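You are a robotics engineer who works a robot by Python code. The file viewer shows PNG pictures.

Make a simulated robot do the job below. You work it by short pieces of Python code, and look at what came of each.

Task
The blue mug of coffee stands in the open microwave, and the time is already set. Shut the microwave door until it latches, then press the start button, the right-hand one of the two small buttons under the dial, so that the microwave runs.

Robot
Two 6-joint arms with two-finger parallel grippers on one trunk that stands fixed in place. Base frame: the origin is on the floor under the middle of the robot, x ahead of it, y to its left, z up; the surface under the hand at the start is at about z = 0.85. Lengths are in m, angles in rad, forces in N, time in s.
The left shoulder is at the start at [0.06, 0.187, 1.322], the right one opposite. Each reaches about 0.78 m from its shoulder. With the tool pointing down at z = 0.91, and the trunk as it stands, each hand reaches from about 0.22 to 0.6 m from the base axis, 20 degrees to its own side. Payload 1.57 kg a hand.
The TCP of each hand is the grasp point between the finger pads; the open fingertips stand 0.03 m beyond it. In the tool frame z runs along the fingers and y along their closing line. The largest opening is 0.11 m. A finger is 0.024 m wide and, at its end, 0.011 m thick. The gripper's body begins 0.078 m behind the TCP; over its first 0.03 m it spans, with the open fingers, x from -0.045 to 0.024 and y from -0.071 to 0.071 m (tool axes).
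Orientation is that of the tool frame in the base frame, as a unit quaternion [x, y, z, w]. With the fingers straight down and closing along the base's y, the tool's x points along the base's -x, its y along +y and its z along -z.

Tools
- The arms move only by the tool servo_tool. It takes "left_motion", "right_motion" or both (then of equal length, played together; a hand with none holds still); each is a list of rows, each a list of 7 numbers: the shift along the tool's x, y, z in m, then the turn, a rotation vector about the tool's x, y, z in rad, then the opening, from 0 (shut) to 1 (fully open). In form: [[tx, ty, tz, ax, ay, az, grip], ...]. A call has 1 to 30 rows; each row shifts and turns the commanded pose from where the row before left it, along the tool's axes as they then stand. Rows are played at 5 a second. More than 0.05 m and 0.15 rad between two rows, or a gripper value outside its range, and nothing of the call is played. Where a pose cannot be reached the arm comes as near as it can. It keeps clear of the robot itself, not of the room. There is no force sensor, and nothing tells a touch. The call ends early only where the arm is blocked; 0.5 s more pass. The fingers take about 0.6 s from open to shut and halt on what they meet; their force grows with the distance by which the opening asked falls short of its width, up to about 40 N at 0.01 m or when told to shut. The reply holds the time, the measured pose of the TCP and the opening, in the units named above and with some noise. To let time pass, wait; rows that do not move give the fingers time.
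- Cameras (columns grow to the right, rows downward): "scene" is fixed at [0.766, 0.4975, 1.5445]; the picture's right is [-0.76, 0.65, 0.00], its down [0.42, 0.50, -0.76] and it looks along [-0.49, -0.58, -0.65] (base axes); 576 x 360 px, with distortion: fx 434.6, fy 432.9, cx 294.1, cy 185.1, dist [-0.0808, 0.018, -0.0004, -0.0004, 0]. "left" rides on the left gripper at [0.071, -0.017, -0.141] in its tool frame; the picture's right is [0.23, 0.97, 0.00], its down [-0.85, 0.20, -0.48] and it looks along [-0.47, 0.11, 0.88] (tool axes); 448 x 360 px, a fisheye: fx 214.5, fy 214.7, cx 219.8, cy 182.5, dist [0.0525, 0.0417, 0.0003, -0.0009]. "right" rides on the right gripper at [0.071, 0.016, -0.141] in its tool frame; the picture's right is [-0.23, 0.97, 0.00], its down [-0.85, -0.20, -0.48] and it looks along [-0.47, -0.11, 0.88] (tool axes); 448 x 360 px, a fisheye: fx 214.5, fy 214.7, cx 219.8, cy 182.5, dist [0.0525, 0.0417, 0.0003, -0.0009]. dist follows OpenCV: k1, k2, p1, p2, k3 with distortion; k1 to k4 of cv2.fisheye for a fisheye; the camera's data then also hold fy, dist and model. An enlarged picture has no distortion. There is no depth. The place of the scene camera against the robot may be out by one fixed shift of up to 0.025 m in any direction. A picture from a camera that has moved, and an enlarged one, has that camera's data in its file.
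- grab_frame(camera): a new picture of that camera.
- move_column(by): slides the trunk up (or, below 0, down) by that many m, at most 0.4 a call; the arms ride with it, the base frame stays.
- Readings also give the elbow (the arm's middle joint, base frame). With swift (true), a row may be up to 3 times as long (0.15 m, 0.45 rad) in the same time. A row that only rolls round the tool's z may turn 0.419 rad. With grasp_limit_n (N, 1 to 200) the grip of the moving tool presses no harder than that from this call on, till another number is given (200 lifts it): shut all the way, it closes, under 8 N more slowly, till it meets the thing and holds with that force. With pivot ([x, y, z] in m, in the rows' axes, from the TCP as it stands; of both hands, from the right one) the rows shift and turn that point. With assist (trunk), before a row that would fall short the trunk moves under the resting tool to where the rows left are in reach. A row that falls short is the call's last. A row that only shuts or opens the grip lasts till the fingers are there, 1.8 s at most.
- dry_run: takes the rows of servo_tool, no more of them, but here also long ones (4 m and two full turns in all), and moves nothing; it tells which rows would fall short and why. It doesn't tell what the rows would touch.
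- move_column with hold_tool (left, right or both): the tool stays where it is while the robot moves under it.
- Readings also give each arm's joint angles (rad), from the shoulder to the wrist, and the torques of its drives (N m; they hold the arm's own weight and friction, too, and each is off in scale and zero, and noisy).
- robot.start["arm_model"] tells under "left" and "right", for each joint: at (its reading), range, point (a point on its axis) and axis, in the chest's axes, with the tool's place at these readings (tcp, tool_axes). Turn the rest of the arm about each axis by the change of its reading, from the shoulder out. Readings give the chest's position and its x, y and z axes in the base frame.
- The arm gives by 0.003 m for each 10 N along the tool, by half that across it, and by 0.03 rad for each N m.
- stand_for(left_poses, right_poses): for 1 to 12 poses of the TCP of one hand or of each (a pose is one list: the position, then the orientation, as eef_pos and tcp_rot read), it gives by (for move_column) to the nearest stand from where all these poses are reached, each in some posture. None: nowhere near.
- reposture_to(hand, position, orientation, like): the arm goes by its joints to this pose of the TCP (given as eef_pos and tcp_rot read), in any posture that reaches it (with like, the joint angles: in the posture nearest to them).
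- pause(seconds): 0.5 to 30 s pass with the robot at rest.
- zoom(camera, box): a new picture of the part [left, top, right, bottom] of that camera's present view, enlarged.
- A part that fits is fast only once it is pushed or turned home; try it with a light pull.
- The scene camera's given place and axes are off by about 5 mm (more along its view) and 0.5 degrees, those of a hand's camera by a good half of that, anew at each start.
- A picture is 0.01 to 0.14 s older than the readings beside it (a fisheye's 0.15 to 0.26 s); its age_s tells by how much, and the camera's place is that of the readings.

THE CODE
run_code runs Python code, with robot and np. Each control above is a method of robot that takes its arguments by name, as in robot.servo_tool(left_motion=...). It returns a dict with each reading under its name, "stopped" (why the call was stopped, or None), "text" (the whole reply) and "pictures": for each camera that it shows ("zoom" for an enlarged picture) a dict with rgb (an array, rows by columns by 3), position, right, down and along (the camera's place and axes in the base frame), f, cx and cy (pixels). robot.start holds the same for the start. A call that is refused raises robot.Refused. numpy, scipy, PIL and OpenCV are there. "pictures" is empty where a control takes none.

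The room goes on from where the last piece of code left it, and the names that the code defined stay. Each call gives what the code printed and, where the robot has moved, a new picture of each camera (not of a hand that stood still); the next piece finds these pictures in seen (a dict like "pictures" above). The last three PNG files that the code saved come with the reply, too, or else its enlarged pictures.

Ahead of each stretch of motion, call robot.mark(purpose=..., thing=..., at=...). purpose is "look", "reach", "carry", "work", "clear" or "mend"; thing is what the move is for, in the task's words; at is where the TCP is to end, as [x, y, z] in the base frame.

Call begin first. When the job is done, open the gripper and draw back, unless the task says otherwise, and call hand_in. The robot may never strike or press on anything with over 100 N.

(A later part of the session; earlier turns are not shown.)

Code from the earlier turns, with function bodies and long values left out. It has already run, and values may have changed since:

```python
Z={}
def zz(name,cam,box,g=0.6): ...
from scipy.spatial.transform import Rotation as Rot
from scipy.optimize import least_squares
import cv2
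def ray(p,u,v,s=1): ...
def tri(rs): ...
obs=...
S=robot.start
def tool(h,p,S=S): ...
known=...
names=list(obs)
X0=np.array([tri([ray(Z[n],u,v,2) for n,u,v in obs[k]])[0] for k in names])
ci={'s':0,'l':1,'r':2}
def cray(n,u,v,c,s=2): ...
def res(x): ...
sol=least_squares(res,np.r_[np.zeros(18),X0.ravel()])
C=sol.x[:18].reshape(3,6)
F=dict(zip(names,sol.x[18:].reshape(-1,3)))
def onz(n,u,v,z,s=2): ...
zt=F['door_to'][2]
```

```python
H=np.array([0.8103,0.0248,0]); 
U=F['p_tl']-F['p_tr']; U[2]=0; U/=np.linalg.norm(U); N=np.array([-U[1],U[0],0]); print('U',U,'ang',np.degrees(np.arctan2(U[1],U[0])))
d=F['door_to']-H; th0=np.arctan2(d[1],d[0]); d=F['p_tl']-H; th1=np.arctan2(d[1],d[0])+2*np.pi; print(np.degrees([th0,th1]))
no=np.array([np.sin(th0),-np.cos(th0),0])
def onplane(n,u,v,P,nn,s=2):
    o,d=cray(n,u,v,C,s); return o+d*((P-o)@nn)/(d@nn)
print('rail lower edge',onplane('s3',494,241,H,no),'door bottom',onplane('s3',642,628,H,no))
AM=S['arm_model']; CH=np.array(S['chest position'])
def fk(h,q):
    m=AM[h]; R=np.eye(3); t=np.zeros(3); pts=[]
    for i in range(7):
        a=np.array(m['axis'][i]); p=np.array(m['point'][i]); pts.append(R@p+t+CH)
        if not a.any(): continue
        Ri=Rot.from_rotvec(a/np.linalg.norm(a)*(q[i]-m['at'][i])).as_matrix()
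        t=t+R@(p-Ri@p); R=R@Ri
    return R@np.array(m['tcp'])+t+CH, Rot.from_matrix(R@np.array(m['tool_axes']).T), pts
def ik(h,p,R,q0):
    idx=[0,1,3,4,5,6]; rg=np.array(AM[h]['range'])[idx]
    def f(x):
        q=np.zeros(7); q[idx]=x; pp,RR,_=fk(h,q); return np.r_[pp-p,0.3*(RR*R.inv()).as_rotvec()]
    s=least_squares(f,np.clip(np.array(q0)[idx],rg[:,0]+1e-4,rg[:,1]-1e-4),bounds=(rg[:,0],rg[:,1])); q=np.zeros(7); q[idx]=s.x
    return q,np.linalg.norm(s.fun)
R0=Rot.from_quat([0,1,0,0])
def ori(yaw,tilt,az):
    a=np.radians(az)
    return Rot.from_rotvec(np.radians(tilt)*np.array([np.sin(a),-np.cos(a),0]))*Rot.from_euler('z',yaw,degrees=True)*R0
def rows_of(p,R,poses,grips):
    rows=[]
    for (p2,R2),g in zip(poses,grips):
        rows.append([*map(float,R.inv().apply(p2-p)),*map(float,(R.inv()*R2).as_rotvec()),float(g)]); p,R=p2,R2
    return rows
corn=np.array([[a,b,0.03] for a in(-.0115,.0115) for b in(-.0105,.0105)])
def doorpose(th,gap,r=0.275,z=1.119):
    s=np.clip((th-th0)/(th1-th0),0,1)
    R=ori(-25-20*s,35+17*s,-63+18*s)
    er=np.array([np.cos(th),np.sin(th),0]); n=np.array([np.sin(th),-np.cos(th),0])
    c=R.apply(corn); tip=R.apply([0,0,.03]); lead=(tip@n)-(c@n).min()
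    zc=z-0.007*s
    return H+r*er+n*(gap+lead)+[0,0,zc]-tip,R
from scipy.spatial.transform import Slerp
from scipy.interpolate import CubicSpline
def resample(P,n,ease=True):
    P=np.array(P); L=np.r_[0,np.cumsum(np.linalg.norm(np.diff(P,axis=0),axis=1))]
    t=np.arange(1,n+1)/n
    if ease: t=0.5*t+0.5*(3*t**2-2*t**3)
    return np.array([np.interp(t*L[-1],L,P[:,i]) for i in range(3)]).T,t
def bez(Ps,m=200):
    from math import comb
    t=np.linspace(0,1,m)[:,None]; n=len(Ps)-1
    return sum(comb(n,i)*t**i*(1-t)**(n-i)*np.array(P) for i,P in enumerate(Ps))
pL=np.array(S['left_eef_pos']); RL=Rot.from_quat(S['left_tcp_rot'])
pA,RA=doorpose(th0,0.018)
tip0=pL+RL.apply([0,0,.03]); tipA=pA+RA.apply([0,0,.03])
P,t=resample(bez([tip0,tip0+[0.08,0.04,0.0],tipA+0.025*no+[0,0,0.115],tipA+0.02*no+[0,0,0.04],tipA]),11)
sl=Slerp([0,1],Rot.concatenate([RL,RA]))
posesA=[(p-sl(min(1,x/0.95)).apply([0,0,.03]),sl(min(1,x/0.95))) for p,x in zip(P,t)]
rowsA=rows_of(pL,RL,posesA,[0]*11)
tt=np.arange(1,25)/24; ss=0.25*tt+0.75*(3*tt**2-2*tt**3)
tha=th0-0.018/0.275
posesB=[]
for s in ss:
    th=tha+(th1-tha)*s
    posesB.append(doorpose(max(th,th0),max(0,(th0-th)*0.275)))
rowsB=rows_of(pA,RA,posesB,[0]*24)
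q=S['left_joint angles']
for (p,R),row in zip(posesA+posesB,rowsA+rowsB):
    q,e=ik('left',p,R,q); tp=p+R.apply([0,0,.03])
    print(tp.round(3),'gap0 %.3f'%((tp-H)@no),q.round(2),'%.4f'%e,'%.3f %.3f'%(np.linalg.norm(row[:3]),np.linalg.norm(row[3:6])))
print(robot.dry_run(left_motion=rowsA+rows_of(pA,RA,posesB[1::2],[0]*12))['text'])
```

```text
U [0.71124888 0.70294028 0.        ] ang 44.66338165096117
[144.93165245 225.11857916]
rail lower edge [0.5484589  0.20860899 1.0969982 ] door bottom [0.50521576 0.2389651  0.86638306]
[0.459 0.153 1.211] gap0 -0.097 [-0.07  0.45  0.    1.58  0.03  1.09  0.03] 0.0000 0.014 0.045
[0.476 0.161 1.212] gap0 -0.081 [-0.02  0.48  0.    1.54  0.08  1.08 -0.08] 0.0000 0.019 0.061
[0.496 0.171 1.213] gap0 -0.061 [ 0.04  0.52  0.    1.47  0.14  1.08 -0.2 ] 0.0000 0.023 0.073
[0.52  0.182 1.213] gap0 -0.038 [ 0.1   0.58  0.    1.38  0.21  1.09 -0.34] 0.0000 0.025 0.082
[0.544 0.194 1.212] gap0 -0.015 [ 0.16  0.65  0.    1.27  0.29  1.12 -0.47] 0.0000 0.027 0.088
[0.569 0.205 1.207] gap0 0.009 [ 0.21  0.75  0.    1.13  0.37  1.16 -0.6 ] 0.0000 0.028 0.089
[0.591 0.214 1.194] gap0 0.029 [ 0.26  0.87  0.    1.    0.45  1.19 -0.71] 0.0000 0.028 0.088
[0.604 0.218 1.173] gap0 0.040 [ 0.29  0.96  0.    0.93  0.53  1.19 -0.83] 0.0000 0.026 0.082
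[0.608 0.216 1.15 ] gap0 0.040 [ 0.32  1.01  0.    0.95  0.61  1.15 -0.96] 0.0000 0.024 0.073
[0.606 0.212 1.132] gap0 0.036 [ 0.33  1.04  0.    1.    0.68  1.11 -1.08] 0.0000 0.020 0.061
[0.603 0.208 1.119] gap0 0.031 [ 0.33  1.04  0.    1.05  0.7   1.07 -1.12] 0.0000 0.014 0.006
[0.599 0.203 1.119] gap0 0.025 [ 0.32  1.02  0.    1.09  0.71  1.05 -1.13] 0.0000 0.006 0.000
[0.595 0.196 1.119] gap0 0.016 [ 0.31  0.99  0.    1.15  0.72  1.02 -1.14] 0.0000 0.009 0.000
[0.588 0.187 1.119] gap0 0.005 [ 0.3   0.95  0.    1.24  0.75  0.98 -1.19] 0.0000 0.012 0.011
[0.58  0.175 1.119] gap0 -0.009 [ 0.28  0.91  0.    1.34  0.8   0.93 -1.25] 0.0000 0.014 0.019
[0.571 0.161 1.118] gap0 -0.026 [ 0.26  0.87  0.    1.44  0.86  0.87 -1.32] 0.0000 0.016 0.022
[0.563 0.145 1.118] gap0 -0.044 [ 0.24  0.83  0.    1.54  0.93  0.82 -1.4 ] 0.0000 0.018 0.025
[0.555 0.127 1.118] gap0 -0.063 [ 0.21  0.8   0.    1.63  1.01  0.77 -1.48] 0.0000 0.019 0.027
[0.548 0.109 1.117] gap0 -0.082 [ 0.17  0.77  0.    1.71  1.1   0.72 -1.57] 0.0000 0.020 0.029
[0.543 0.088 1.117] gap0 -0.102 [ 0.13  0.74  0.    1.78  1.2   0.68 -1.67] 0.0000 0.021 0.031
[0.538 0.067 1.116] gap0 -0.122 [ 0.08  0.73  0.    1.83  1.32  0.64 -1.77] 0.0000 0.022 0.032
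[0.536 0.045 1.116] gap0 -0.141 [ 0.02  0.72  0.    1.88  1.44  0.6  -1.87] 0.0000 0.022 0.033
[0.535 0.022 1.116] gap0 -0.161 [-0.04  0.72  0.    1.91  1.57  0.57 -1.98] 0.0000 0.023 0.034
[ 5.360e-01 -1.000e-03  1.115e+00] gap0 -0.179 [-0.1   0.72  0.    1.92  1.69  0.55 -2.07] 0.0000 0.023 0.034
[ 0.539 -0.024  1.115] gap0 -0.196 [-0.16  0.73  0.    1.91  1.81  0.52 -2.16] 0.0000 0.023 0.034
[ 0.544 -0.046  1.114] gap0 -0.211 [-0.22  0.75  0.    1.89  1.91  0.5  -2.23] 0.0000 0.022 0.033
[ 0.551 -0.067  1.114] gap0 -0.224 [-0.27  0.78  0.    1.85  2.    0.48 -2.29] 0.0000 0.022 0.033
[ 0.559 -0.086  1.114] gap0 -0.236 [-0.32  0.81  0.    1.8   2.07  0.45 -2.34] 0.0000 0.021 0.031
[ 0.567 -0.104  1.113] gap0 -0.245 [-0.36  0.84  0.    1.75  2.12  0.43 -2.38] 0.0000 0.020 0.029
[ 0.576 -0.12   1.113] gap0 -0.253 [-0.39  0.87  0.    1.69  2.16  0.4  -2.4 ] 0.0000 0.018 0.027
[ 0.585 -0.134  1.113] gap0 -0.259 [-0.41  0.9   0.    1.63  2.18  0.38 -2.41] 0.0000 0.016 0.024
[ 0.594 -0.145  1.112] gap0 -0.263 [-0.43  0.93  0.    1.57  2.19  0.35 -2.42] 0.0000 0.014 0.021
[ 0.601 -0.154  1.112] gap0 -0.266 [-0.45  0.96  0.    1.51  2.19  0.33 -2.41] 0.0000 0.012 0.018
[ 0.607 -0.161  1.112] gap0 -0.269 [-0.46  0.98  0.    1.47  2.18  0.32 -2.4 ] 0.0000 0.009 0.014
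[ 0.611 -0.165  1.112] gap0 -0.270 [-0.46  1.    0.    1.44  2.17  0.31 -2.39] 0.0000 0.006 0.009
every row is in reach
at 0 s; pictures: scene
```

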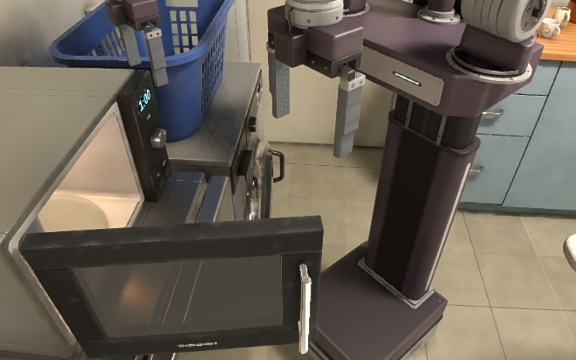

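```python
def un(p): return np.array([(p-F['p_tl'])@U,(p-F['p_tl'])@N,p[2]]).round(3)
for z in (0.885,0.90):
    print('mug foot front',un(onz('l1',283,312,z,1)),'turntable front',un(onz('l1',300,262,z,1)))
for z in (0.97,0.99): print('mug rim',un(onz('l1',228,356,z,1)))
Z['r0']=S['pictures']['right']; Z['s0']=S['pictures']['scene']; Z['l0']=S['pictures']['left']
for z in (1.05,1.1,1.15):
    print(z,'basket rim (right cam)',[un(onz('r0',u,v,z,1)).tolist() for u,v in [(80,5),(102,40),(112,80),(108,120),(90,175)]])
    print(z,'basket rim (scene)',[un(onz('s0',u,v,z,1)).tolist() for u,v in [(230,3),(212,35),(198,55),(170,63),(100,64)]])
B=(F['b_tr']+F['b_br']+F['b_bl']+F['b_tl'])/4; print('B',B,un(B),'dial',un(F['mark_in']))
qR=S['right_joint angles']
for yaw,tilt,az in [(-45,45,-45),(-45,55,-45),(-45,35,-45),(-35,45,-35),(-30,50,-30),(-45,60,-45)]:
    R=ori(yaw,tilt,az)
    for back in (0.0,0.06):
        p=B+N*back-R.apply([0,0,.03]); q,e=ik('right',p,R,[0,1,0,1.7,1,0.7,-1]); print(yaw,tilt,az,back,q.round(2),round(e,4),np.round(fk('right',q)[2][3],2),np.round(fk('right',q)[2][5],2))
```

```text
mug foot front [ 0.18  -0.178  0.885] turntable front [ 0.128 -0.071  0.885]
mug foot front [ 0.178 -0.161  0.9  ] turntable front [ 0.128 -0.057  0.9  ]
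mug rim [ 0.182 -0.231  0.97 ]
mug rim [ 0.18  -0.201  0.99 ]
1.05 basket rim (right cam) [[-0.31, 0.063, 1.05], [-0.263, 0.037, 1.05], [-0.23, -0.001, 1.05], [-0.215, -0.052, 1.05], [-0.214, -0.147, 1.05]]
1.05 basket rim (scene) [[-0.808, 0.02, 1.05], [-0.52, 0.025, 1.05], [-0.38, 0.02, 1.05], [-0.327, -0.04, 1.05], [-0.31, -0.223, 1.05]]
1.1 basket rim (right cam) [[-0.273, 0.064, 1.1], [-0.235, 0.043, 1.1], [-0.208, 0.012, 1.1], [-0.196, -0.029, 1.1], [-0.196, -0.106, 1.1]]
1.1 basket rim (scene) [[-0.654, 0.056, 1.1], [-0.396, 0.06, 1.1], [-0.271, 0.055, 1.1], [-0.223, 0.002, 1.1], [-0.208, -0.163, 1.1]]
1.15 basket rim (right cam) [[-0.237, 0.066, 1.15], [-0.208, 0.049, 1.15], [-0.187, 0.026, 1.15], [-0.178, -0.006, 1.15], [-0.177, -0.065, 1.15]]
1.15 basket rim (scene) [[-0.5, 0.091, 1.15], [-0.272, 0.095, 1.15], [-0.161, 0.091, 1.15], [-0.119, 0.043, 1.15], [-0.106, -0.102, 1.15]]
B [ 0.4885965  -0.29059205  0.90032326] [-0.075  0.005  0.9  ] dial [-0.06   0.024  1.011]
-45 45 -45 0.0 [-0.12  1.37  0.    1.87  0.83 -0.85  0.11] 0.0 [ 0.34 -0.15  1.35] [ 0.35 -0.15  1.09]
-45 45 -45 0.06 [-0.3   1.37  0.    2.    0.91 -0.91  0.26] 0.0 [ 0.33 -0.1   1.35] [ 0.31 -0.11  1.09]
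-45 55 -45 0.0 [-0.2   1.46  0.    1.78  0.96 -0.96  0.08] 0.0208 [ 0.34 -0.13  1.32] [ 0.35 -0.13  1.07]
-45 55 -45 0.06 [-0.4   1.45  0.    1.88  1.11 -0.96  0.18] 0.028 [ 0.32 -0.08  1.32] [ 0.31 -0.08  1.07]
-45 35 -45 0.0 [-0.03  1.27  0.    1.86  0.82 -0.61 -0.01] 0.0 [ 0.34 -0.18  1.37] [ 0.38 -0.18  1.12]
-45 35 -45 0.06 [-0.18  1.26  0.    2.02  0.82 -0.7   0.18] 0.0 [ 0.34 -0.14  1.38] [ 0.34 -0.14  1.12]
-35 45 -35 0.0 [-0.03  1.37  0.    1.97  0.55 -0.95  0.14] 0.0 [ 0.35 -0.18  1.35] [ 0.33 -0.18  1.09]
-35 45 -35 0.06 [-0.22  1.36  0.    2.07  0.69 -0.96  0.24] 0.0128 [ 0.34 -0.12  1.35] [ 0.3  -0.13  1.1 ]
-30 50 -30 0.0 [-0.01  1.39  0.    1.94  0.5  -0.96  0.09] 0.0263 [ 0.35 -0.18  1.34] [ 0.33 -0.18  1.09]
-30 50 -30 0.06 [-0.23  1.37  0.    2.03  0.69 -0.96  0.18] 0.042 [ 0.34 -0.12  1.35] [ 0.31 -0.13  1.1 ]
-45 60 -45 0.0 [-0.22  1.49  0.    1.71  1.03 -0.96  0.03] 0.0422 [ 0.34 -0.12  1.31] [ 0.36 -0.12  1.06]
-45 60 -45 0.06 [-0.43  1.48  0.    1.82  1.2  -0.96  0.13] 0.0489 [ 0.32 -0.07  1.32] [ 0.32 -0.07  1.06]
at 0 s; pictures: none, as the robot has not moved
```

```python
robot.mark(purpose='reach',thing='microwave door',at=[float(x) for x in pA])
r=robot.servo_tool(left_motion=rowsA); print(r['text']); print('want',pA.round(4),RA.as_quat().round(3))
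```

```text
time_s: 3.5
left_eef_pos: [0.5954, 0.2222, 1.1435]
left_tcp_rot: [0.205, 0.932, -0.231, 0.191]
left_opening: 0.0001
left_joint angles: [0.328, 1.023, 0.0, 1.079, 0.707, 1.061, -1.124]
left_joint torques: [1.43, -14.97, 0.0, -5.84, 0.69, 0.16, -0.13]
left_elbow: [0.304, 0.2718, 1.4414]
right_eef_pos: [0.4828, -0.291, 1.1748]
right_tcp_rot: [0.0, 1.0, 0.0, -0.001]
right_opening: 0.1099
right_joint angles: [0.241, 0.663, 0.0, 1.473, 0.0, 1.005, -0.243]
right_joint torques: [-0.18, -11.91, 0.11, -3.83, -0.06, 0.02, -0.19]
right_elbow: [0.2585, -0.2368, 1.5272]
left joints allow a turn about the tool's z of: [1.745, -4.014]
trunk travel left (down, up): [-0.85, 0.14]
chest position: [0.0027, -0.0001, 1.3215]
chest axes: [[1.0, 0.0, -0.002], [0.0, 1.0, -0.0001], [0.002, 0.0001, 1.0]]
want [0.595  0.2232 1.1436] [ 0.206  0.931 -0.232  0.191]
at 3 s; pictures: scene, left
```

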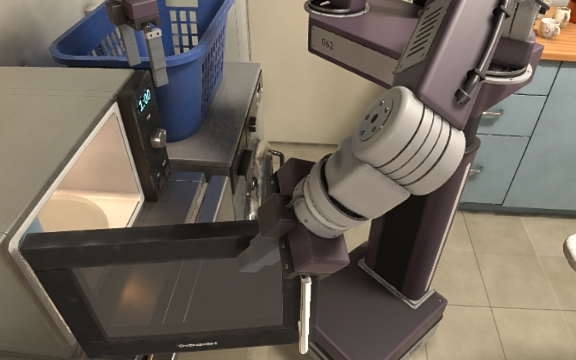

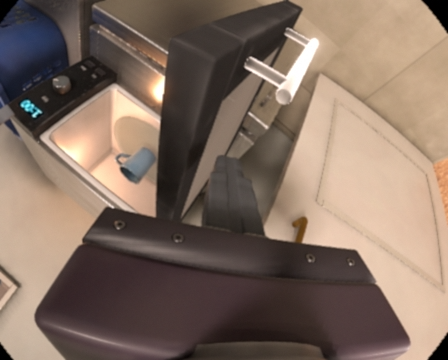

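```python
Z['lA']=seen['left']
def doorpose(th,gap,r=0.275,z=1.119):
    s=np.clip((th-th0)/(th1-th0),0,1)
    R=ori(-25-20*s,35+12*s,-63+18*s)
    er=np.array([np.cos(th),np.sin(th),0]); n=np.array([np.sin(th),-np.cos(th),0])
    c=R.apply(corn); tip=R.apply([0,0,.03]); lead=(tip@n)-(c@n).min()
    return H+r*er+n*(gap+lead)+[0,0,z-0.007*s]-tip,R
tt=np.arange(1,25)/24; ss=0.25*tt+0.75*(3*tt**2-2*tt**3)
the=th1+0.001/0.275
posesB=[]
for s in ss:
    th=tha+(the-tha)*s
    posesB.append(doorpose(max(th,th0),max(0,(th0-th)*0.275)))
rowsB=rows_of(pA,RA,posesB,[0]*24)
pB,RB=posesB[-1]
robot.mark(purpose='work',thing='microwave door',at=[float(x) for x in pB])
r=robot.servo_tool(left_motion=rowsB); print(r['text']); print('want',pB.round(4),RB.as_quat().round(3))
print('err along N',(np.array(r['left_eef_pos'])-pB)@N)
```

```text
time_s: 8.7
left_eef_pos: [0.5933, -0.149, 1.1306]
left_tcp_rot: [0.352, 0.848, -0.151, 0.367]
left_opening: 0.0001
left_joint angles: [-0.48, 0.984, 0.0, 1.368, 1.58, 0.218, -1.796]
left_joint torques: [1.05, -16.86, -0.17, -7.87, 0.56, 0.35, -0.12]
left_elbow: [0.2875, 0.0697, 1.4521]
right_eef_pos: [0.4814, -0.2903, 1.177]
right_tcp_rot: [0.0, 1.0, 0.0, -0.001]
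right_opening: 0.1099
right_joint angles: [0.241, 0.667, 0.0, 1.468, 0.0, 1.007, -0.241]
right_joint torques: [-0.11, -10.88, 0.13, -4.07, -0.14, 0.05, -0.17]
right_elbow: [0.2569, -0.2381, 1.526]
left joints allow a turn about the tool's z of: [1.222, -4.887]
trunk travel left (down, up): [-0.85, 0.14]
chest position: [0.0009, 0.0002, 1.3224]
chest axes: [[1.0, 0.0002, -0.0003], [-0.0002, 1.0, -0.0003], [0.0003, 0.0003, 1.0]]
want [ 0.5958 -0.1497  1.1325] [ 0.351  0.847 -0.153  0.368]
err along N 0.0022652379211161654
at 9 s; pictures: scene, left
```

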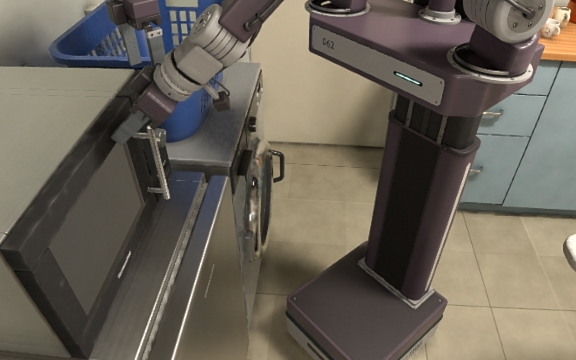

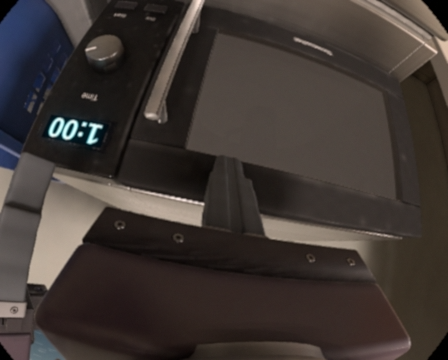

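```python
zz('l5','left',[70,110,190,210],0.55); zz('s7','scene',[110,130,200,220],0.55); zz('l6','left',[80,0,220,100],0.55)
```

```text
l5 {'f': 649.5, 'cx': 538.9, 'cy': 306.0, 'rgb': (448, 448, 3)}
s7 {'f': 1699.0, 'cx': 837.8, 'cy': 219.2, 'rgb': (358, 576, 3)}
l6 {'f': 489.4, 'cx': 447.3, 'cy': 613.6, 'rgb': (448, 448, 3)}
at 9 s; pictures: l5.png, s7.png, l6.png
```

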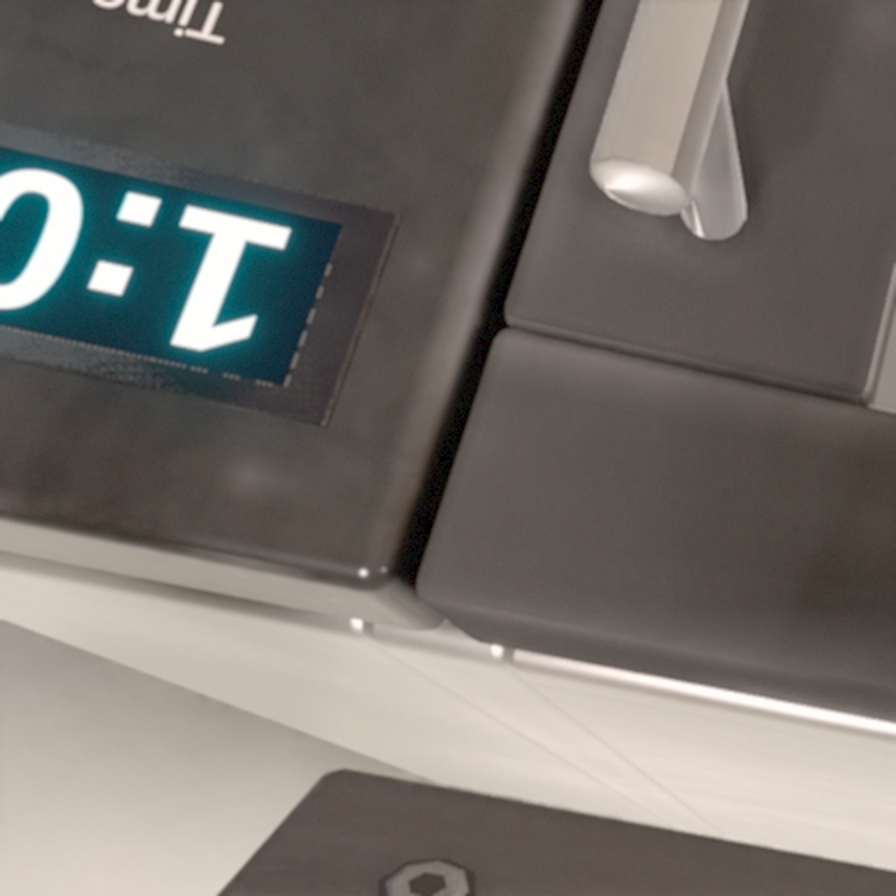

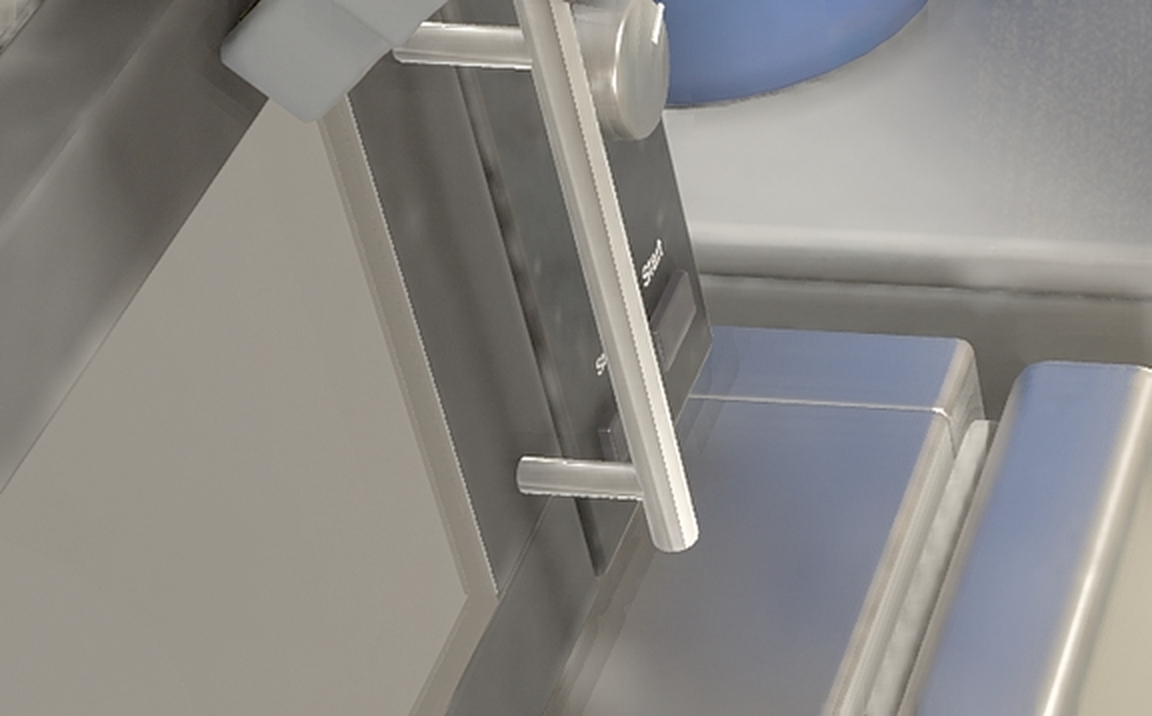

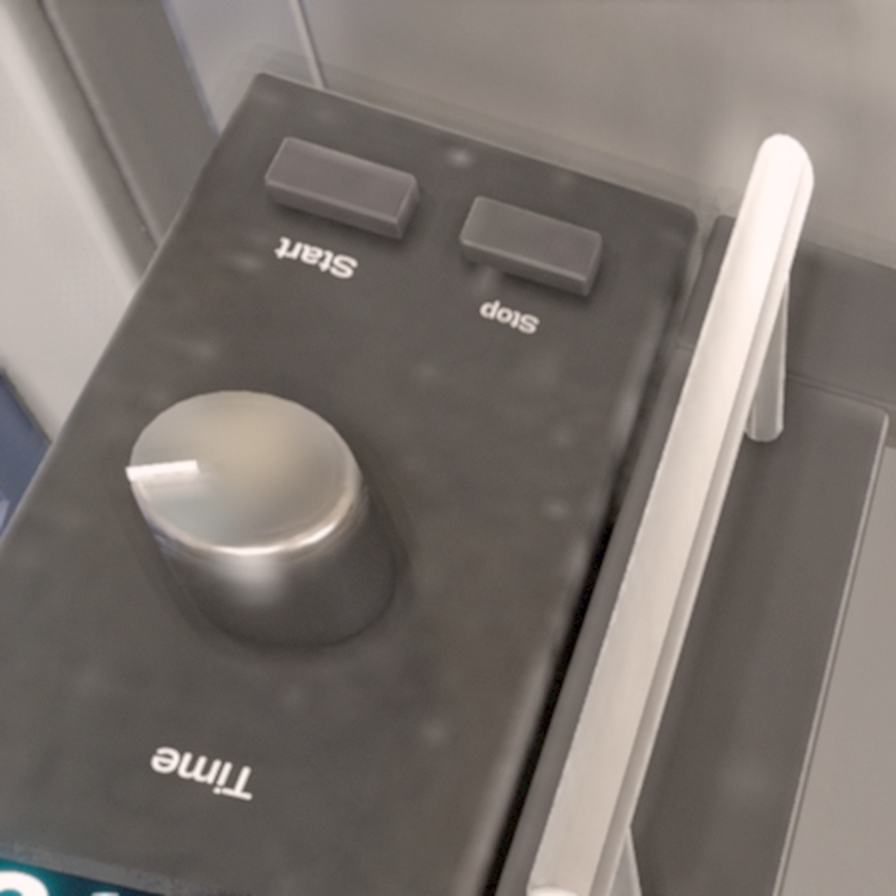

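```python
zz('s8','scene',[110,95,190,165],0.6)
def cray2(n,u,v,s=2):
    o,d=ray(Z[n],u,v,s)
    if n[0]=='s': return cray(n,u,v,C,s)
    # mount error rides with the camera
    p0=S['pictures']['left' if n[0]=='l' else 'right']; p=Z[n]
    M=np.array([p['right'],p['down'],p['along']]).T@np.array([p0['right'],p0['down'],p0['along']])
    cc=C[ci[n[0]]]; return o+M@cc[:3],Rot.from_rotvec(M@cc[3:]).apply(d)
new=dict(startlabel=('l6',316,259),stoplabel=('l6',509,317),b_tr=('l6',265,180),b_br=('l6',287,138),b_bl=('l6',417,178),b_tl=('l6',399,222),mark_in=('l6',198,467),time=('l6',202,772),d_bl=('l5',339,226),d_tl=('l5',284,386),p_br=('l6',259,73),p_bl=('l6',696,212))
for k,(n,u,v) in new.items():
    for nm,(o,d) in (('raw',ray(Z[n],u,v,2)),('cal',cray2(n,u,v))):
        e=o+d*((F[k]-o)@d)-F[k]; print(k,nm,np.round([e@U,e@N,e[2]],4),end='  ')
    print()
X,e=tri([cray2('l6',885,420),cray2('s7',497,594)]); print('window corner',un(X),e)
X,e=tri([cray2('l6',716,217),cray2('s7',597,576)]); print('door bottom corner',un(X),e)
X,e=tri([cray2('l6',316,259),cray2('s7',653,263)]); print('start label',un(X),e, un(F['startlabel']))
```

```text
s8 {'f': 2169.8, 'cx': 1016.5, 'cy': 459.4, 'rgb': (358, 576, 3)}
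startlabel raw [ 0.0059 -0.0063  0.0011]  startlabel cal [-0.0002 -0.0017  0.0014]  
stoplabel raw [ 0.0067 -0.0058  0.0015]  stoplabel cal [-0.0001 -0.0015  0.0012]  
b_tr raw [ 0.0051 -0.0069  0.0016]  b_tr cal [-0.0009 -0.0022  0.0021]  
b_br raw [ 0.0064 -0.0062  0.0003]  b_br cal [ 0.0002 -0.0016  0.0009]  
b_bl raw [ 0.0068 -0.0055  0.0004]  b_bl cal [ 0.0002 -0.0011  0.0006]  
b_tl raw [ 0.0062 -0.006   0.001 ]  b_tl cal [-0.0003 -0.0016  0.0012]  
mark_in raw [ 0.0052 -0.006   0.0018]  mark_in cal [-0.     -0.0015  0.0015]  
time raw [ 0.0047 -0.0054  0.0036]  time cal [-0.0006 -0.001   0.0023]  
d_bl raw [ 0.006  -0.005   0.0043]  d_bl cal [ 0.0001 -0.0011  0.0022]  
d_tl raw [ 0.0066 -0.0048  0.0046]  d_tl cal [ 0.0008 -0.0011  0.0021]  
p_br raw [ 0.0065 -0.006  -0.0001]  p_br cal [ 0.0003 -0.0013  0.0006]  
p_bl raw [ 0.0076 -0.0052  0.0014]  p_bl cal [-0.     -0.0012  0.0008]  
window corner [ 0.06  -0.     0.917] [np.float64(0.0016512104931618633), np.float64(0.0016512104931619537)]
door bottom corner [0.008 0.002 0.873] [np.float64(9.327500907957073e-06), np.float64(9.327500908054824e-06)]
start label [-0.075  0.     0.922] [np.float64(0.001074195730799818), np.float64(0.0010741957307999022)] [-0.075  0.002  0.922]
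at 9 s; pictures: s8.png
```

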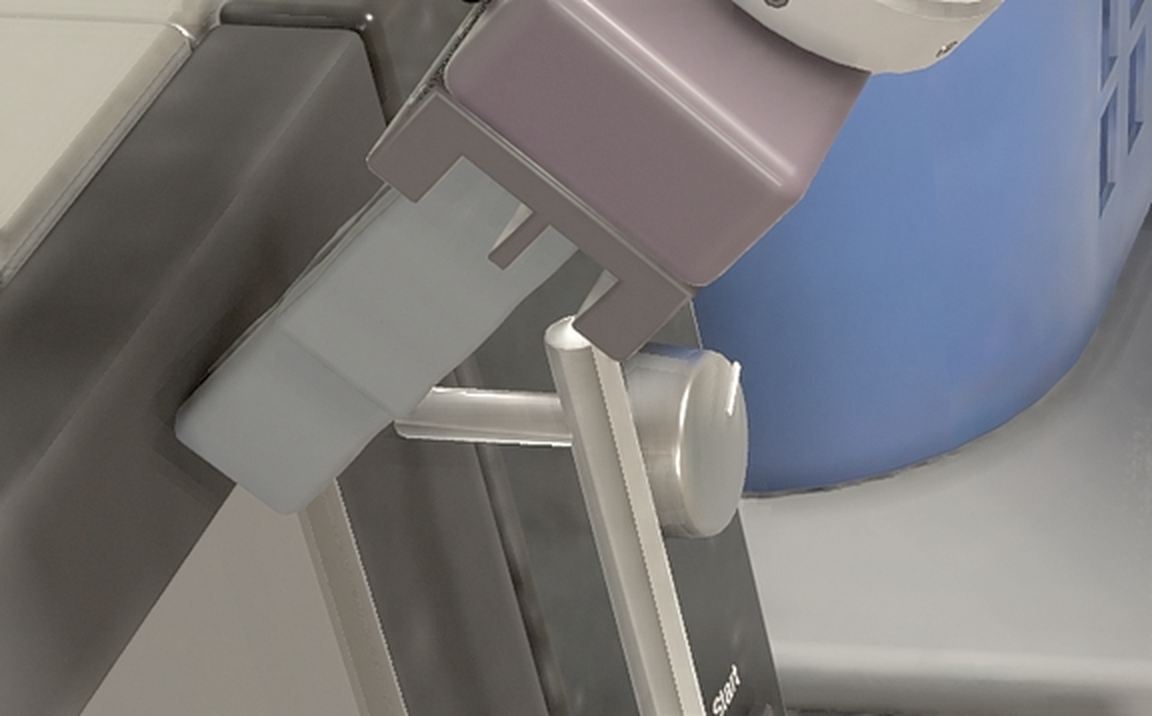

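```python
Bc=B+np.array([0,0,0.0008])-0.0005*N
RP=ori(-45,42,-45); EDGE=np.array([-0.0115,0,0.03])
def presspose(gap): return Bc+N*gap-RP.apply(EDGE),RP
pR=np.array(S['right_eef_pos']); RR=Rot.from_quat(S['right_tcp_rot']); q0=np.array(S['right_joint angles'])
pP,_=presspose(0.028)
q1,e=ik('right',pP,RP,[0,1,0,1.7,1,-0.7,0]); print(q1.round(3),e)
q0m,e=ik('right',pR,RR,q0); print(q0m.round(3),q0)
tip0=pR+RR.apply([0,0,.03]); tip1=pP+RP.apply([0,0,.03]); up=np.array([0,0,1.])
n=18
P,t=resample(bez([tip0,tip0+N*0.075+up*0.055,tip0+N*0.11-up*0.08,tip1+N*0.06+up*0.03,tip1]),n)
posesR=[]; q=q0m.copy(); qs=[]
for p,x in zip(P,t):
    w=np.interp(x,[0,0.08,1],[0,0.02,1])
    qq=q0m+(q1-q0m)*w
    qq[4]=q0m[4]+(q1[4]-q0m[4])*w**1.3
    def f(y):
        z=qq.copy(); z[[0,1,3]]=y; pp,R_,_=fk('right',z); return pp+R_.apply([0,0,.03])-p
    s=least_squares(f,q[[0,1,3]]); qq[[0,1,3]]=s.x; q=qq; qs.append(q)
    pp,R_,_=fk('right',q); posesR.append((pp,R_))
rowsR=rows_of(pR,RR,posesR,[0]*n)
# left: straight back off the door, then up and to its own side
pE=np.array([0.50,0.03,1.19]); RE=ori(-35,35,-42)
PL,tl=resample(bez([pB,pB+N*0.07+up*0.01,pE]),10)
sl=Slerp([0,1],Rot.concatenate([RB,RE]))
posesL=[(p,sl(x)) for p,x in zip(PL,tl)]+[(pE,RE)]*(n-10)
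rowsL=rows_of(pB,RB,posesL,[0]*n)
body=np.array([[a,b,-0.078] for a in(-.045,.024) for b in(-.071,.071)])
for (p,R),row,q in zip(posesR,rowsR,qs):
    bc=np.array([un(x) for x in p+R.apply(body)])
    print(un(p+R.apply([0,0,.03])),q.round(2),'%.3f %.3f'%(np.linalg.norm(row[:3]),np.linalg.norm(row[3:6])),'body u',bc[:,0].min(),bc[:,0].max(),'n',bc[:,1].min(),'z',bc[:,2].min(),'z axis',un(F['p_tl']*[1,1,0]+R.apply([0,0,1])))
print(robot.dry_run(left_motion=rowsL,right_motion=rowsR)['text'])
```

```text
[-0.188  1.361  0.     1.943  0.844 -0.832  0.181] 1.0332167696676736e-12
[ 0.24   0.681  0.     1.455 -0.     1.009 -0.24 ] [ 0.241  0.665  0.     1.471  0.     1.005 -0.241]
[-0.079  0.018  1.15 ] [ 0.23  0.64  0.    1.5   0.    0.99 -0.24] 0.011 0.008 body u -0.146 0.002 n -0.064 z 1.258 z axis [ 0.002 -0.002 -1.   ]
[-0.079  0.03   1.155] [ 0.21  0.6   0.    1.56  0.    0.98 -0.23] 0.014 0.009 body u -0.146 0.002 n -0.052 z 1.263 z axis [ 0.006 -0.003 -1.   ]
[-0.079  0.046  1.155] [ 0.2   0.53  0.    1.68  0.02  0.89 -0.21] 0.016 0.037 body u -0.15 -0.001 n -0.034 z 1.261 z axis [ 0.033 -0.019 -0.999]
[-0.079  0.062  1.146] [ 0.19  0.49  0.    1.81  0.05  0.79 -0.19] 0.018 0.052 body u -0.154 -0.004 n -0.016 z 1.25 z axis [ 0.066 -0.031 -0.997]
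[-0.079  0.074  1.131] [ 0.19  0.47  0.    1.91  0.09  0.67 -0.16] 0.020 0.065 body u -0.159 -0.006 n -0.002 z 1.232 z axis [ 0.097 -0.041 -0.994]
[-0.079  0.083  1.112] [ 0.19  0.48  0.    2.    0.14  0.55 -0.13] 0.021 0.076 body u -0.163 -0.009 n 0.01 z 1.211 z axis [ 0.125 -0.054 -0.991]
[-0.078  0.089  1.09 ] [ 0.18  0.51  0.    2.07  0.19  0.42 -0.1 ] 0.022 0.084 body u -0.167 -0.011 n 0.021 z 1.187 z axis [ 0.146 -0.074 -0.987]
[-0.078  0.092  1.068] [ 0.17  0.56  0.    2.13  0.25  0.28 -0.07] 0.023 0.086 body u -0.168 -0.013 n 0.032 z 1.163 z axis [ 0.158 -0.101 -0.982]
[-0.078  0.094  1.045] [ 0.15  0.62  0.    2.18  0.31  0.15 -0.04] 0.023 0.085 body u -0.169 -0.013 n 0.041 z 1.139 z axis [ 0.16  -0.137 -0.978]
[-0.077  0.094  1.021] [ 0.12  0.69  0.    2.2   0.38  0.01 -0.01] 0.023 0.082 body u -0.167 -0.013 n 0.05 z 1.115 z axis [ 0.151 -0.181 -0.972]
[-0.077  0.093  0.999] [ 0.08  0.77  0.    2.21  0.45 -0.12  0.02] 0.023 0.080 body u -0.165 -0.012 n 0.058 z 1.091 z axis [ 0.134 -0.234 -0.963]
[-0.076  0.089  0.977] [ 0.03  0.86  0.    2.21  0.52 -0.25  0.05] 0.022 0.079 body u -0.162 -0.011 n 0.064 z 1.068 z axis [ 0.111 -0.294 -0.949]
[-0.076  0.084  0.956] [-0.02  0.95  0.    2.19  0.58 -0.37  0.08] 0.021 0.081 body u -0.158 -0.009 n 0.07 z 1.046 z axis [ 0.086 -0.359 -0.929]
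[-0.075  0.077  0.938] [-0.07  1.05  0.    2.15  0.65 -0.49  0.1 ] 0.020 0.082 body u -0.155 -0.007 n 0.075 z 1.024 z axis [ 0.062 -0.428 -0.901]
[-0.075  0.069  0.922] [-0.11  1.14  0.    2.1   0.71 -0.6   0.13] 0.018 0.083 body u -0.152 -0.005 n 0.078 z 1.003 z axis [ 0.042 -0.498 -0.866]
[-0.075  0.06   0.909] [-0.15  1.23  0.    2.05  0.76 -0.69  0.15] 0.016 0.082 body u -0.15 -0.004 n 0.079 z 0.984 z axis [ 0.025 -0.563 -0.826]
[-0.075  0.05   0.899] [-0.17  1.3   0.    1.99  0.81 -0.77  0.17] 0.013 0.077 body u -0.148 -0.004 n 0.08 z 0.968 z axis [ 0.013 -0.622 -0.783]
[-0.075  0.041  0.893] [-0.19  1.36  0.    1.94  0.84 -0.83  0.18] 0.010 0.067 body u -0.146 -0.004 n 0.079 z 0.958 z axis [ 0.004 -0.669 -0.743]
every row is in reach
at 9 s; pictures: scene
```

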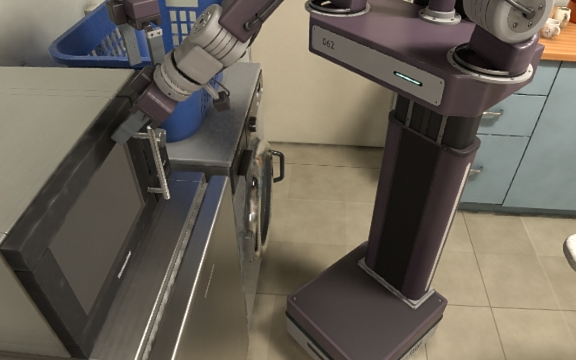

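```python
robot.mark(purpose='clear',thing='microwave door',at=[float(x) for x in pE])
r=robot.servo_tool(left_motion=rowsL[:10]); print(r['text'])
zz('s9','scene',[110,95,190,165],0.6); zz('s10','scene',[110,130,200,220],0.55)
```

```text
time_s: 11.1
left_eef_pos: [0.4982, 0.0289, 1.1914]
left_tcp_rot: [0.29, 0.908, -0.125, 0.274]
left_opening: 0.0001
left_joint angles: [-0.192, 0.449, 0.0, 2.009, 1.145, 0.33, -1.463]
left_joint torques: [1.09, -9.99, 0.15, -5.27, 0.44, -0.07, -0.24]
left_elbow: [0.2067, 0.1569, 1.5633]
right_eef_pos: [0.4826, -0.2908, 1.1745]
right_tcp_rot: [0.0, 1.0, 0.0, -0.001]
right_opening: 0.1099
right_joint angles: [0.241, 0.667, 0.0, 1.468, 0.0, 1.007, -0.243]
right_joint torques: [-0.29, -11.44, 0.04, -3.73, -0.12, -0.05, -0.16]
right_elbow: [0.2569, -0.2381, 1.526]
left joints allow a turn about the tool's z of: [1.571, -4.363]
trunk travel left (down, up): [-0.85, 0.14]
chest position: [0.0019, 0.0003, 1.3208]
chest axes: [[1.0, 0.0, -0.0014], [0.0, 1.0, 0.0003], [0.0014, -0.0003, 1.0]]
s9 {'f': 2169.8, 'cx': 1016.5, 'cy': 459.4, 'rgb': (358, 576, 3)}
s10 {'f': 1699.0, 'cx': 837.8, 'cy': 219.2, 'rgb': (358, 576, 3)}
at 11 s; pictures: scene, left, s9.png, s10.png
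```

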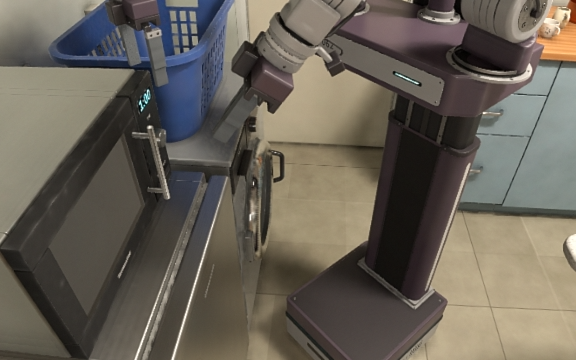

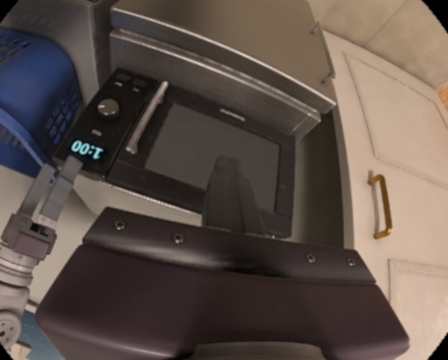

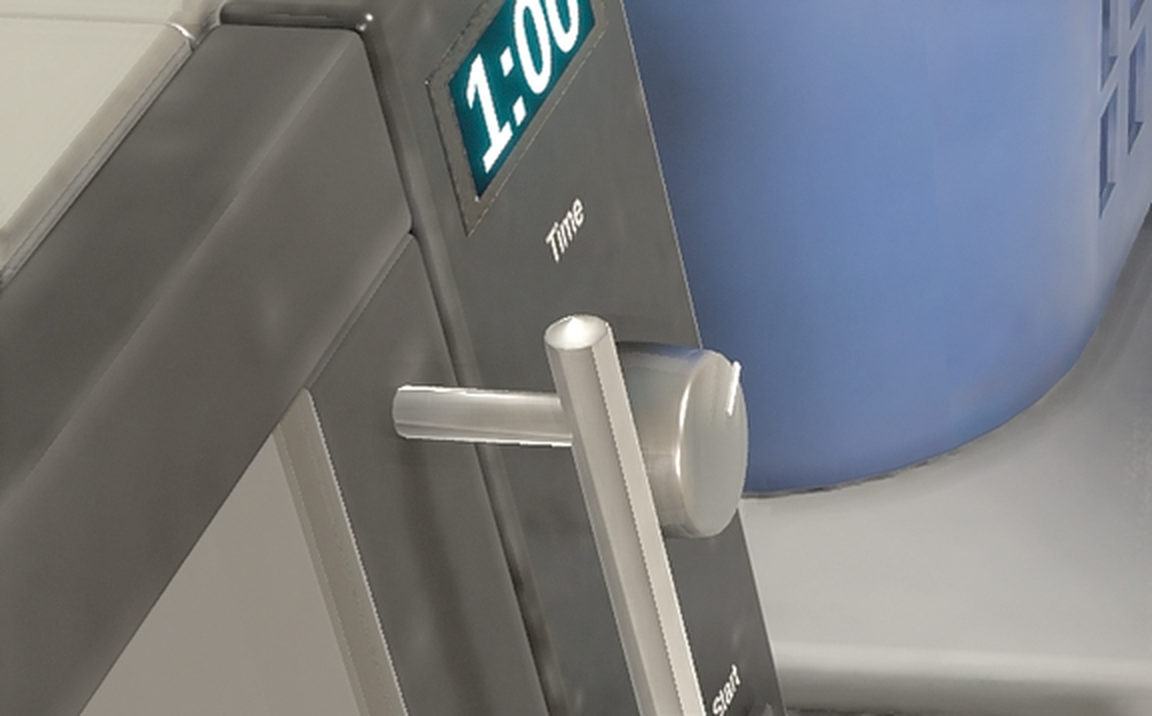

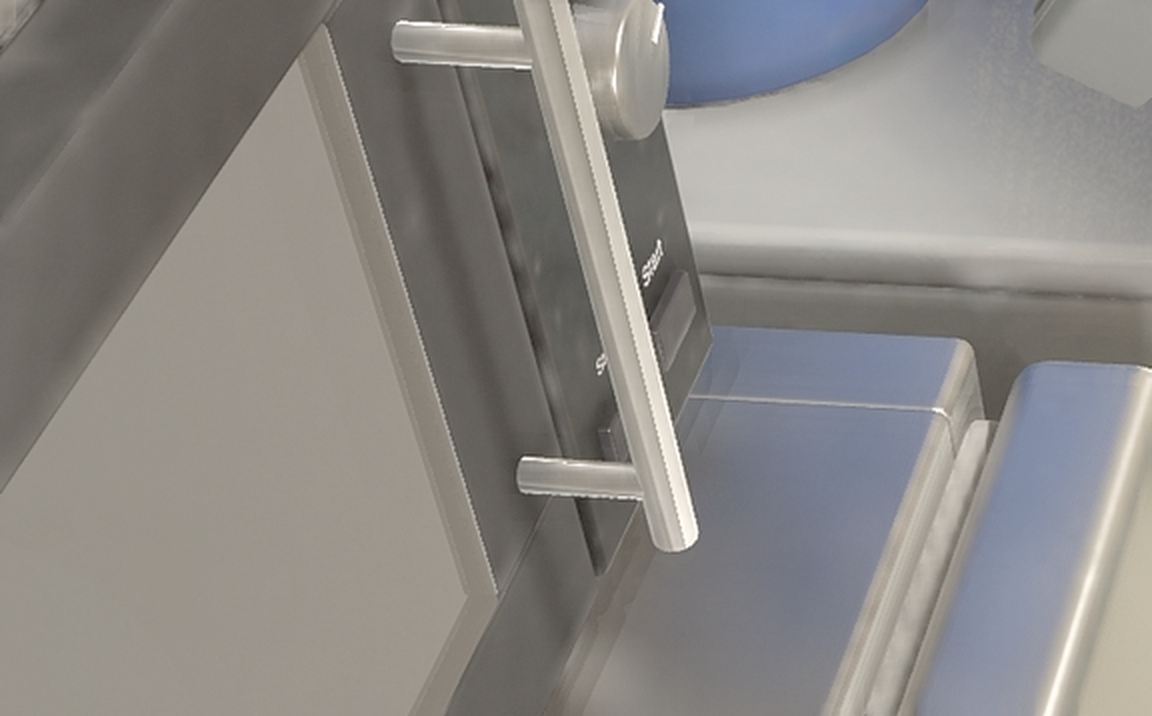

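```python
robot.mark(purpose='reach',thing='start button',at=[float(x) for x in pP])
r=robot.servo_tool(right_motion=rowsR); print(r['text']); print('want',pP.round(4),RP.as_quat().round(3))
print('edge',un(tool('right',EDGE,r)),'button',un(Bc))
zz('r3','right',[150,90,290,210],0.6); zz('s11','scene',[135,150,215,210],0.6)
```

```text
time_s: 15.7
left_eef_pos: [0.4992, 0.0297, 1.1905]
left_tcp_rot: [0.289, 0.909, -0.123, 0.274]
left_opening: 0.0001
left_joint angles: [-0.192, 0.45, 0.0, 2.009, 1.143, 0.33, -1.463]
left_joint torques: [1.16, -10.38, -0.03, -5.13, 0.3, -0.09, -0.2]
left_elbow: [0.2113, 0.1561, 1.5649]
right_eef_pos: [0.4474, -0.2509, 0.9195]
right_tcp_rot: [0.358, 0.862, -0.138, 0.33]
right_opening: 0.0
right_joint angles: [-0.187, 1.344, 0.0, 1.967, 0.841, -0.838, 0.187]
right_joint torques: [-0.04, -11.64, 0.07, 0.01, -0.01, -0.82, -0.15]
right_elbow: [0.3438, -0.1343, 1.3526]
right joints allow a turn about the tool's z of: [2.793, -3.142]
trunk travel left (down, up): [-0.85, 0.14]
chest position: [0.0021, 0.0006, 1.3208]
chest axes: [[1.0, 0.0, -0.0016], [0.0, 1.0, 0.0001], [0.0016, -0.0001, 1.0]]
want [ 0.449  -0.2508  0.9157] [ 0.357  0.863 -0.137  0.331]
edge [-0.076  0.033  0.905] button [-0.075  0.004  0.901]
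r3 {'f': 631.6, 'cx': 223.1, 'cy': 329.6, 'rgb': (448, 448, 3)}
s11 {'f': 2557.0, 'cx': 994.4, 'cy': 209.3, 'rgb': (358, 576, 3)}
at 16 s; pictures: scene, right, r3.png, s11.png
```

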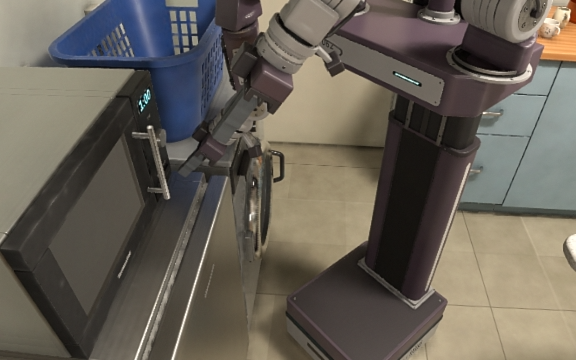

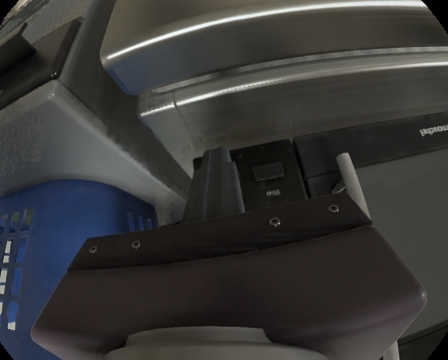

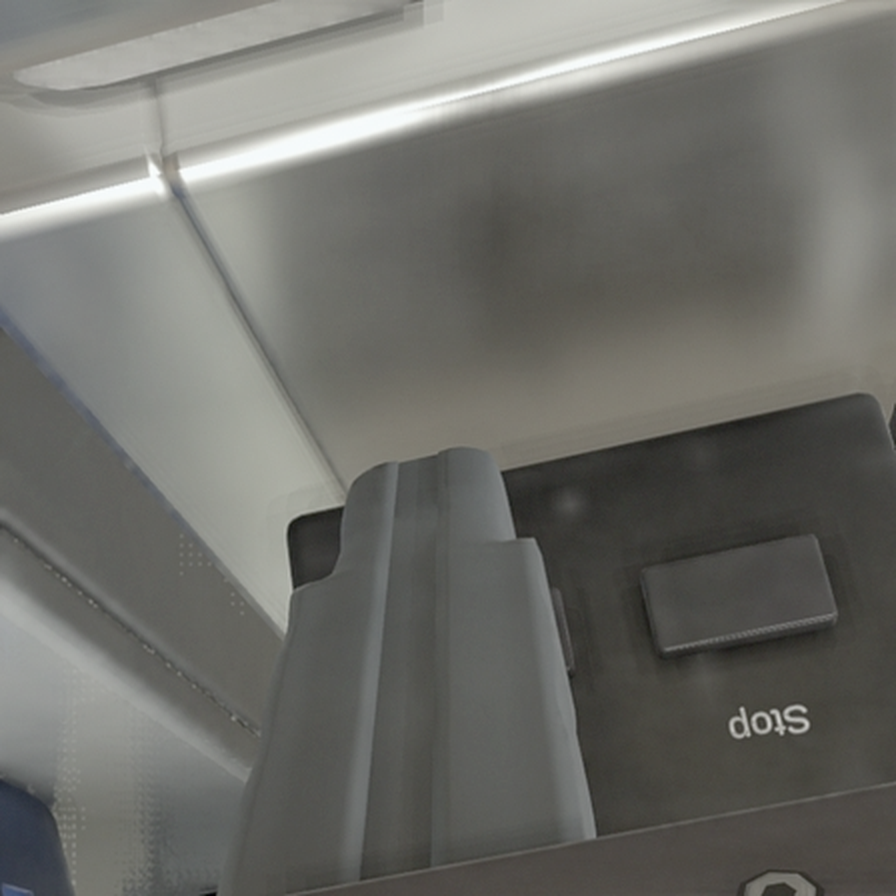

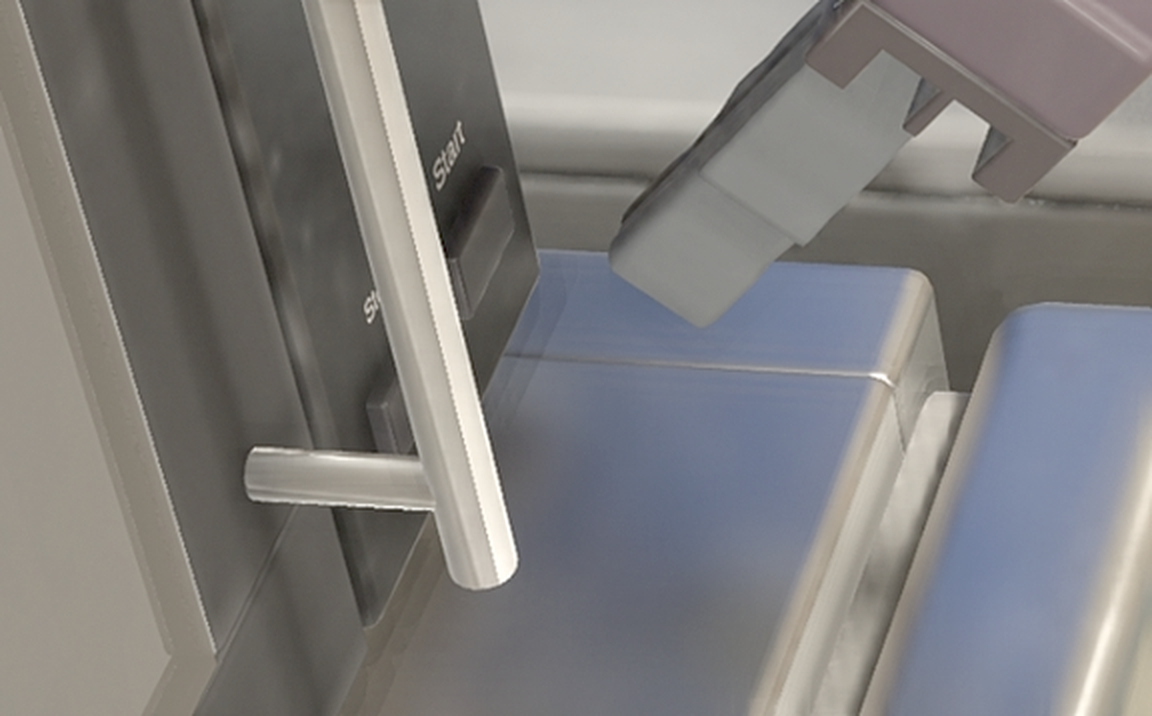

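```python
g=robot.grab_frame(camera='right'); print({k:v for k,v in g.items() if k in('right_eef_pos','right_tcp_rot','time_s')})
zz('r4','right',[150,90,290,210],0.6)
for nm in('r3','r4'):
  for u,v in [(642,570),(817,535),(835,613),(661,648)]:
    o,d=cray2(nm,u,v); X=o+d*((Bc-o)@N)/(d@N); print(nm,un(X),end=' ')
  print(Z[nm]['position'])
for a,b in [((642,570),(480,198)),((817,535),(602,235)),((835,613),(588,280)),((661,648),(460,238))]:
    X,e=tri([cray2('r3',*a),cray2('l6',*b)]); print(un(X),np.round(e,4))
X,e=tri([cray2('r3',769,722),cray2('l6',509,317),cray2('s1',563,402)]); print('stop label',un(X),np.round(e,4))
```

```text
{}
r4 {'f': 631.6, 'cx': 223.1, 'cy': 329.6, 'rgb': (448, 448, 3)}
r3 [-0.046  0.004  0.892] r3 [-0.016  0.004  0.892] r3 [-0.017  0.004  0.907] r3 [-0.046  0.004  0.907] [ 0.3567 -0.136   0.9754]
r4 [-0.046  0.004  0.892] r4 [-0.016  0.004  0.892] r4 [-0.017  0.004  0.907] r4 [-0.046  0.004  0.907] [ 0.3567 -0.136   0.9754]
[-0.046  0.002  0.891] [0.0002 0.0002]
[-0.016  0.002  0.892] [0.0004 0.0004]
[-0.016  0.001  0.906] [0.0003 0.0003]
[-0.046  0.002  0.906] [0.0006 0.0006]
stop label [-0.031  0.     0.922] [0.0005 0.0012 0.0008]
at 16 s; pictures: r4.png
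```

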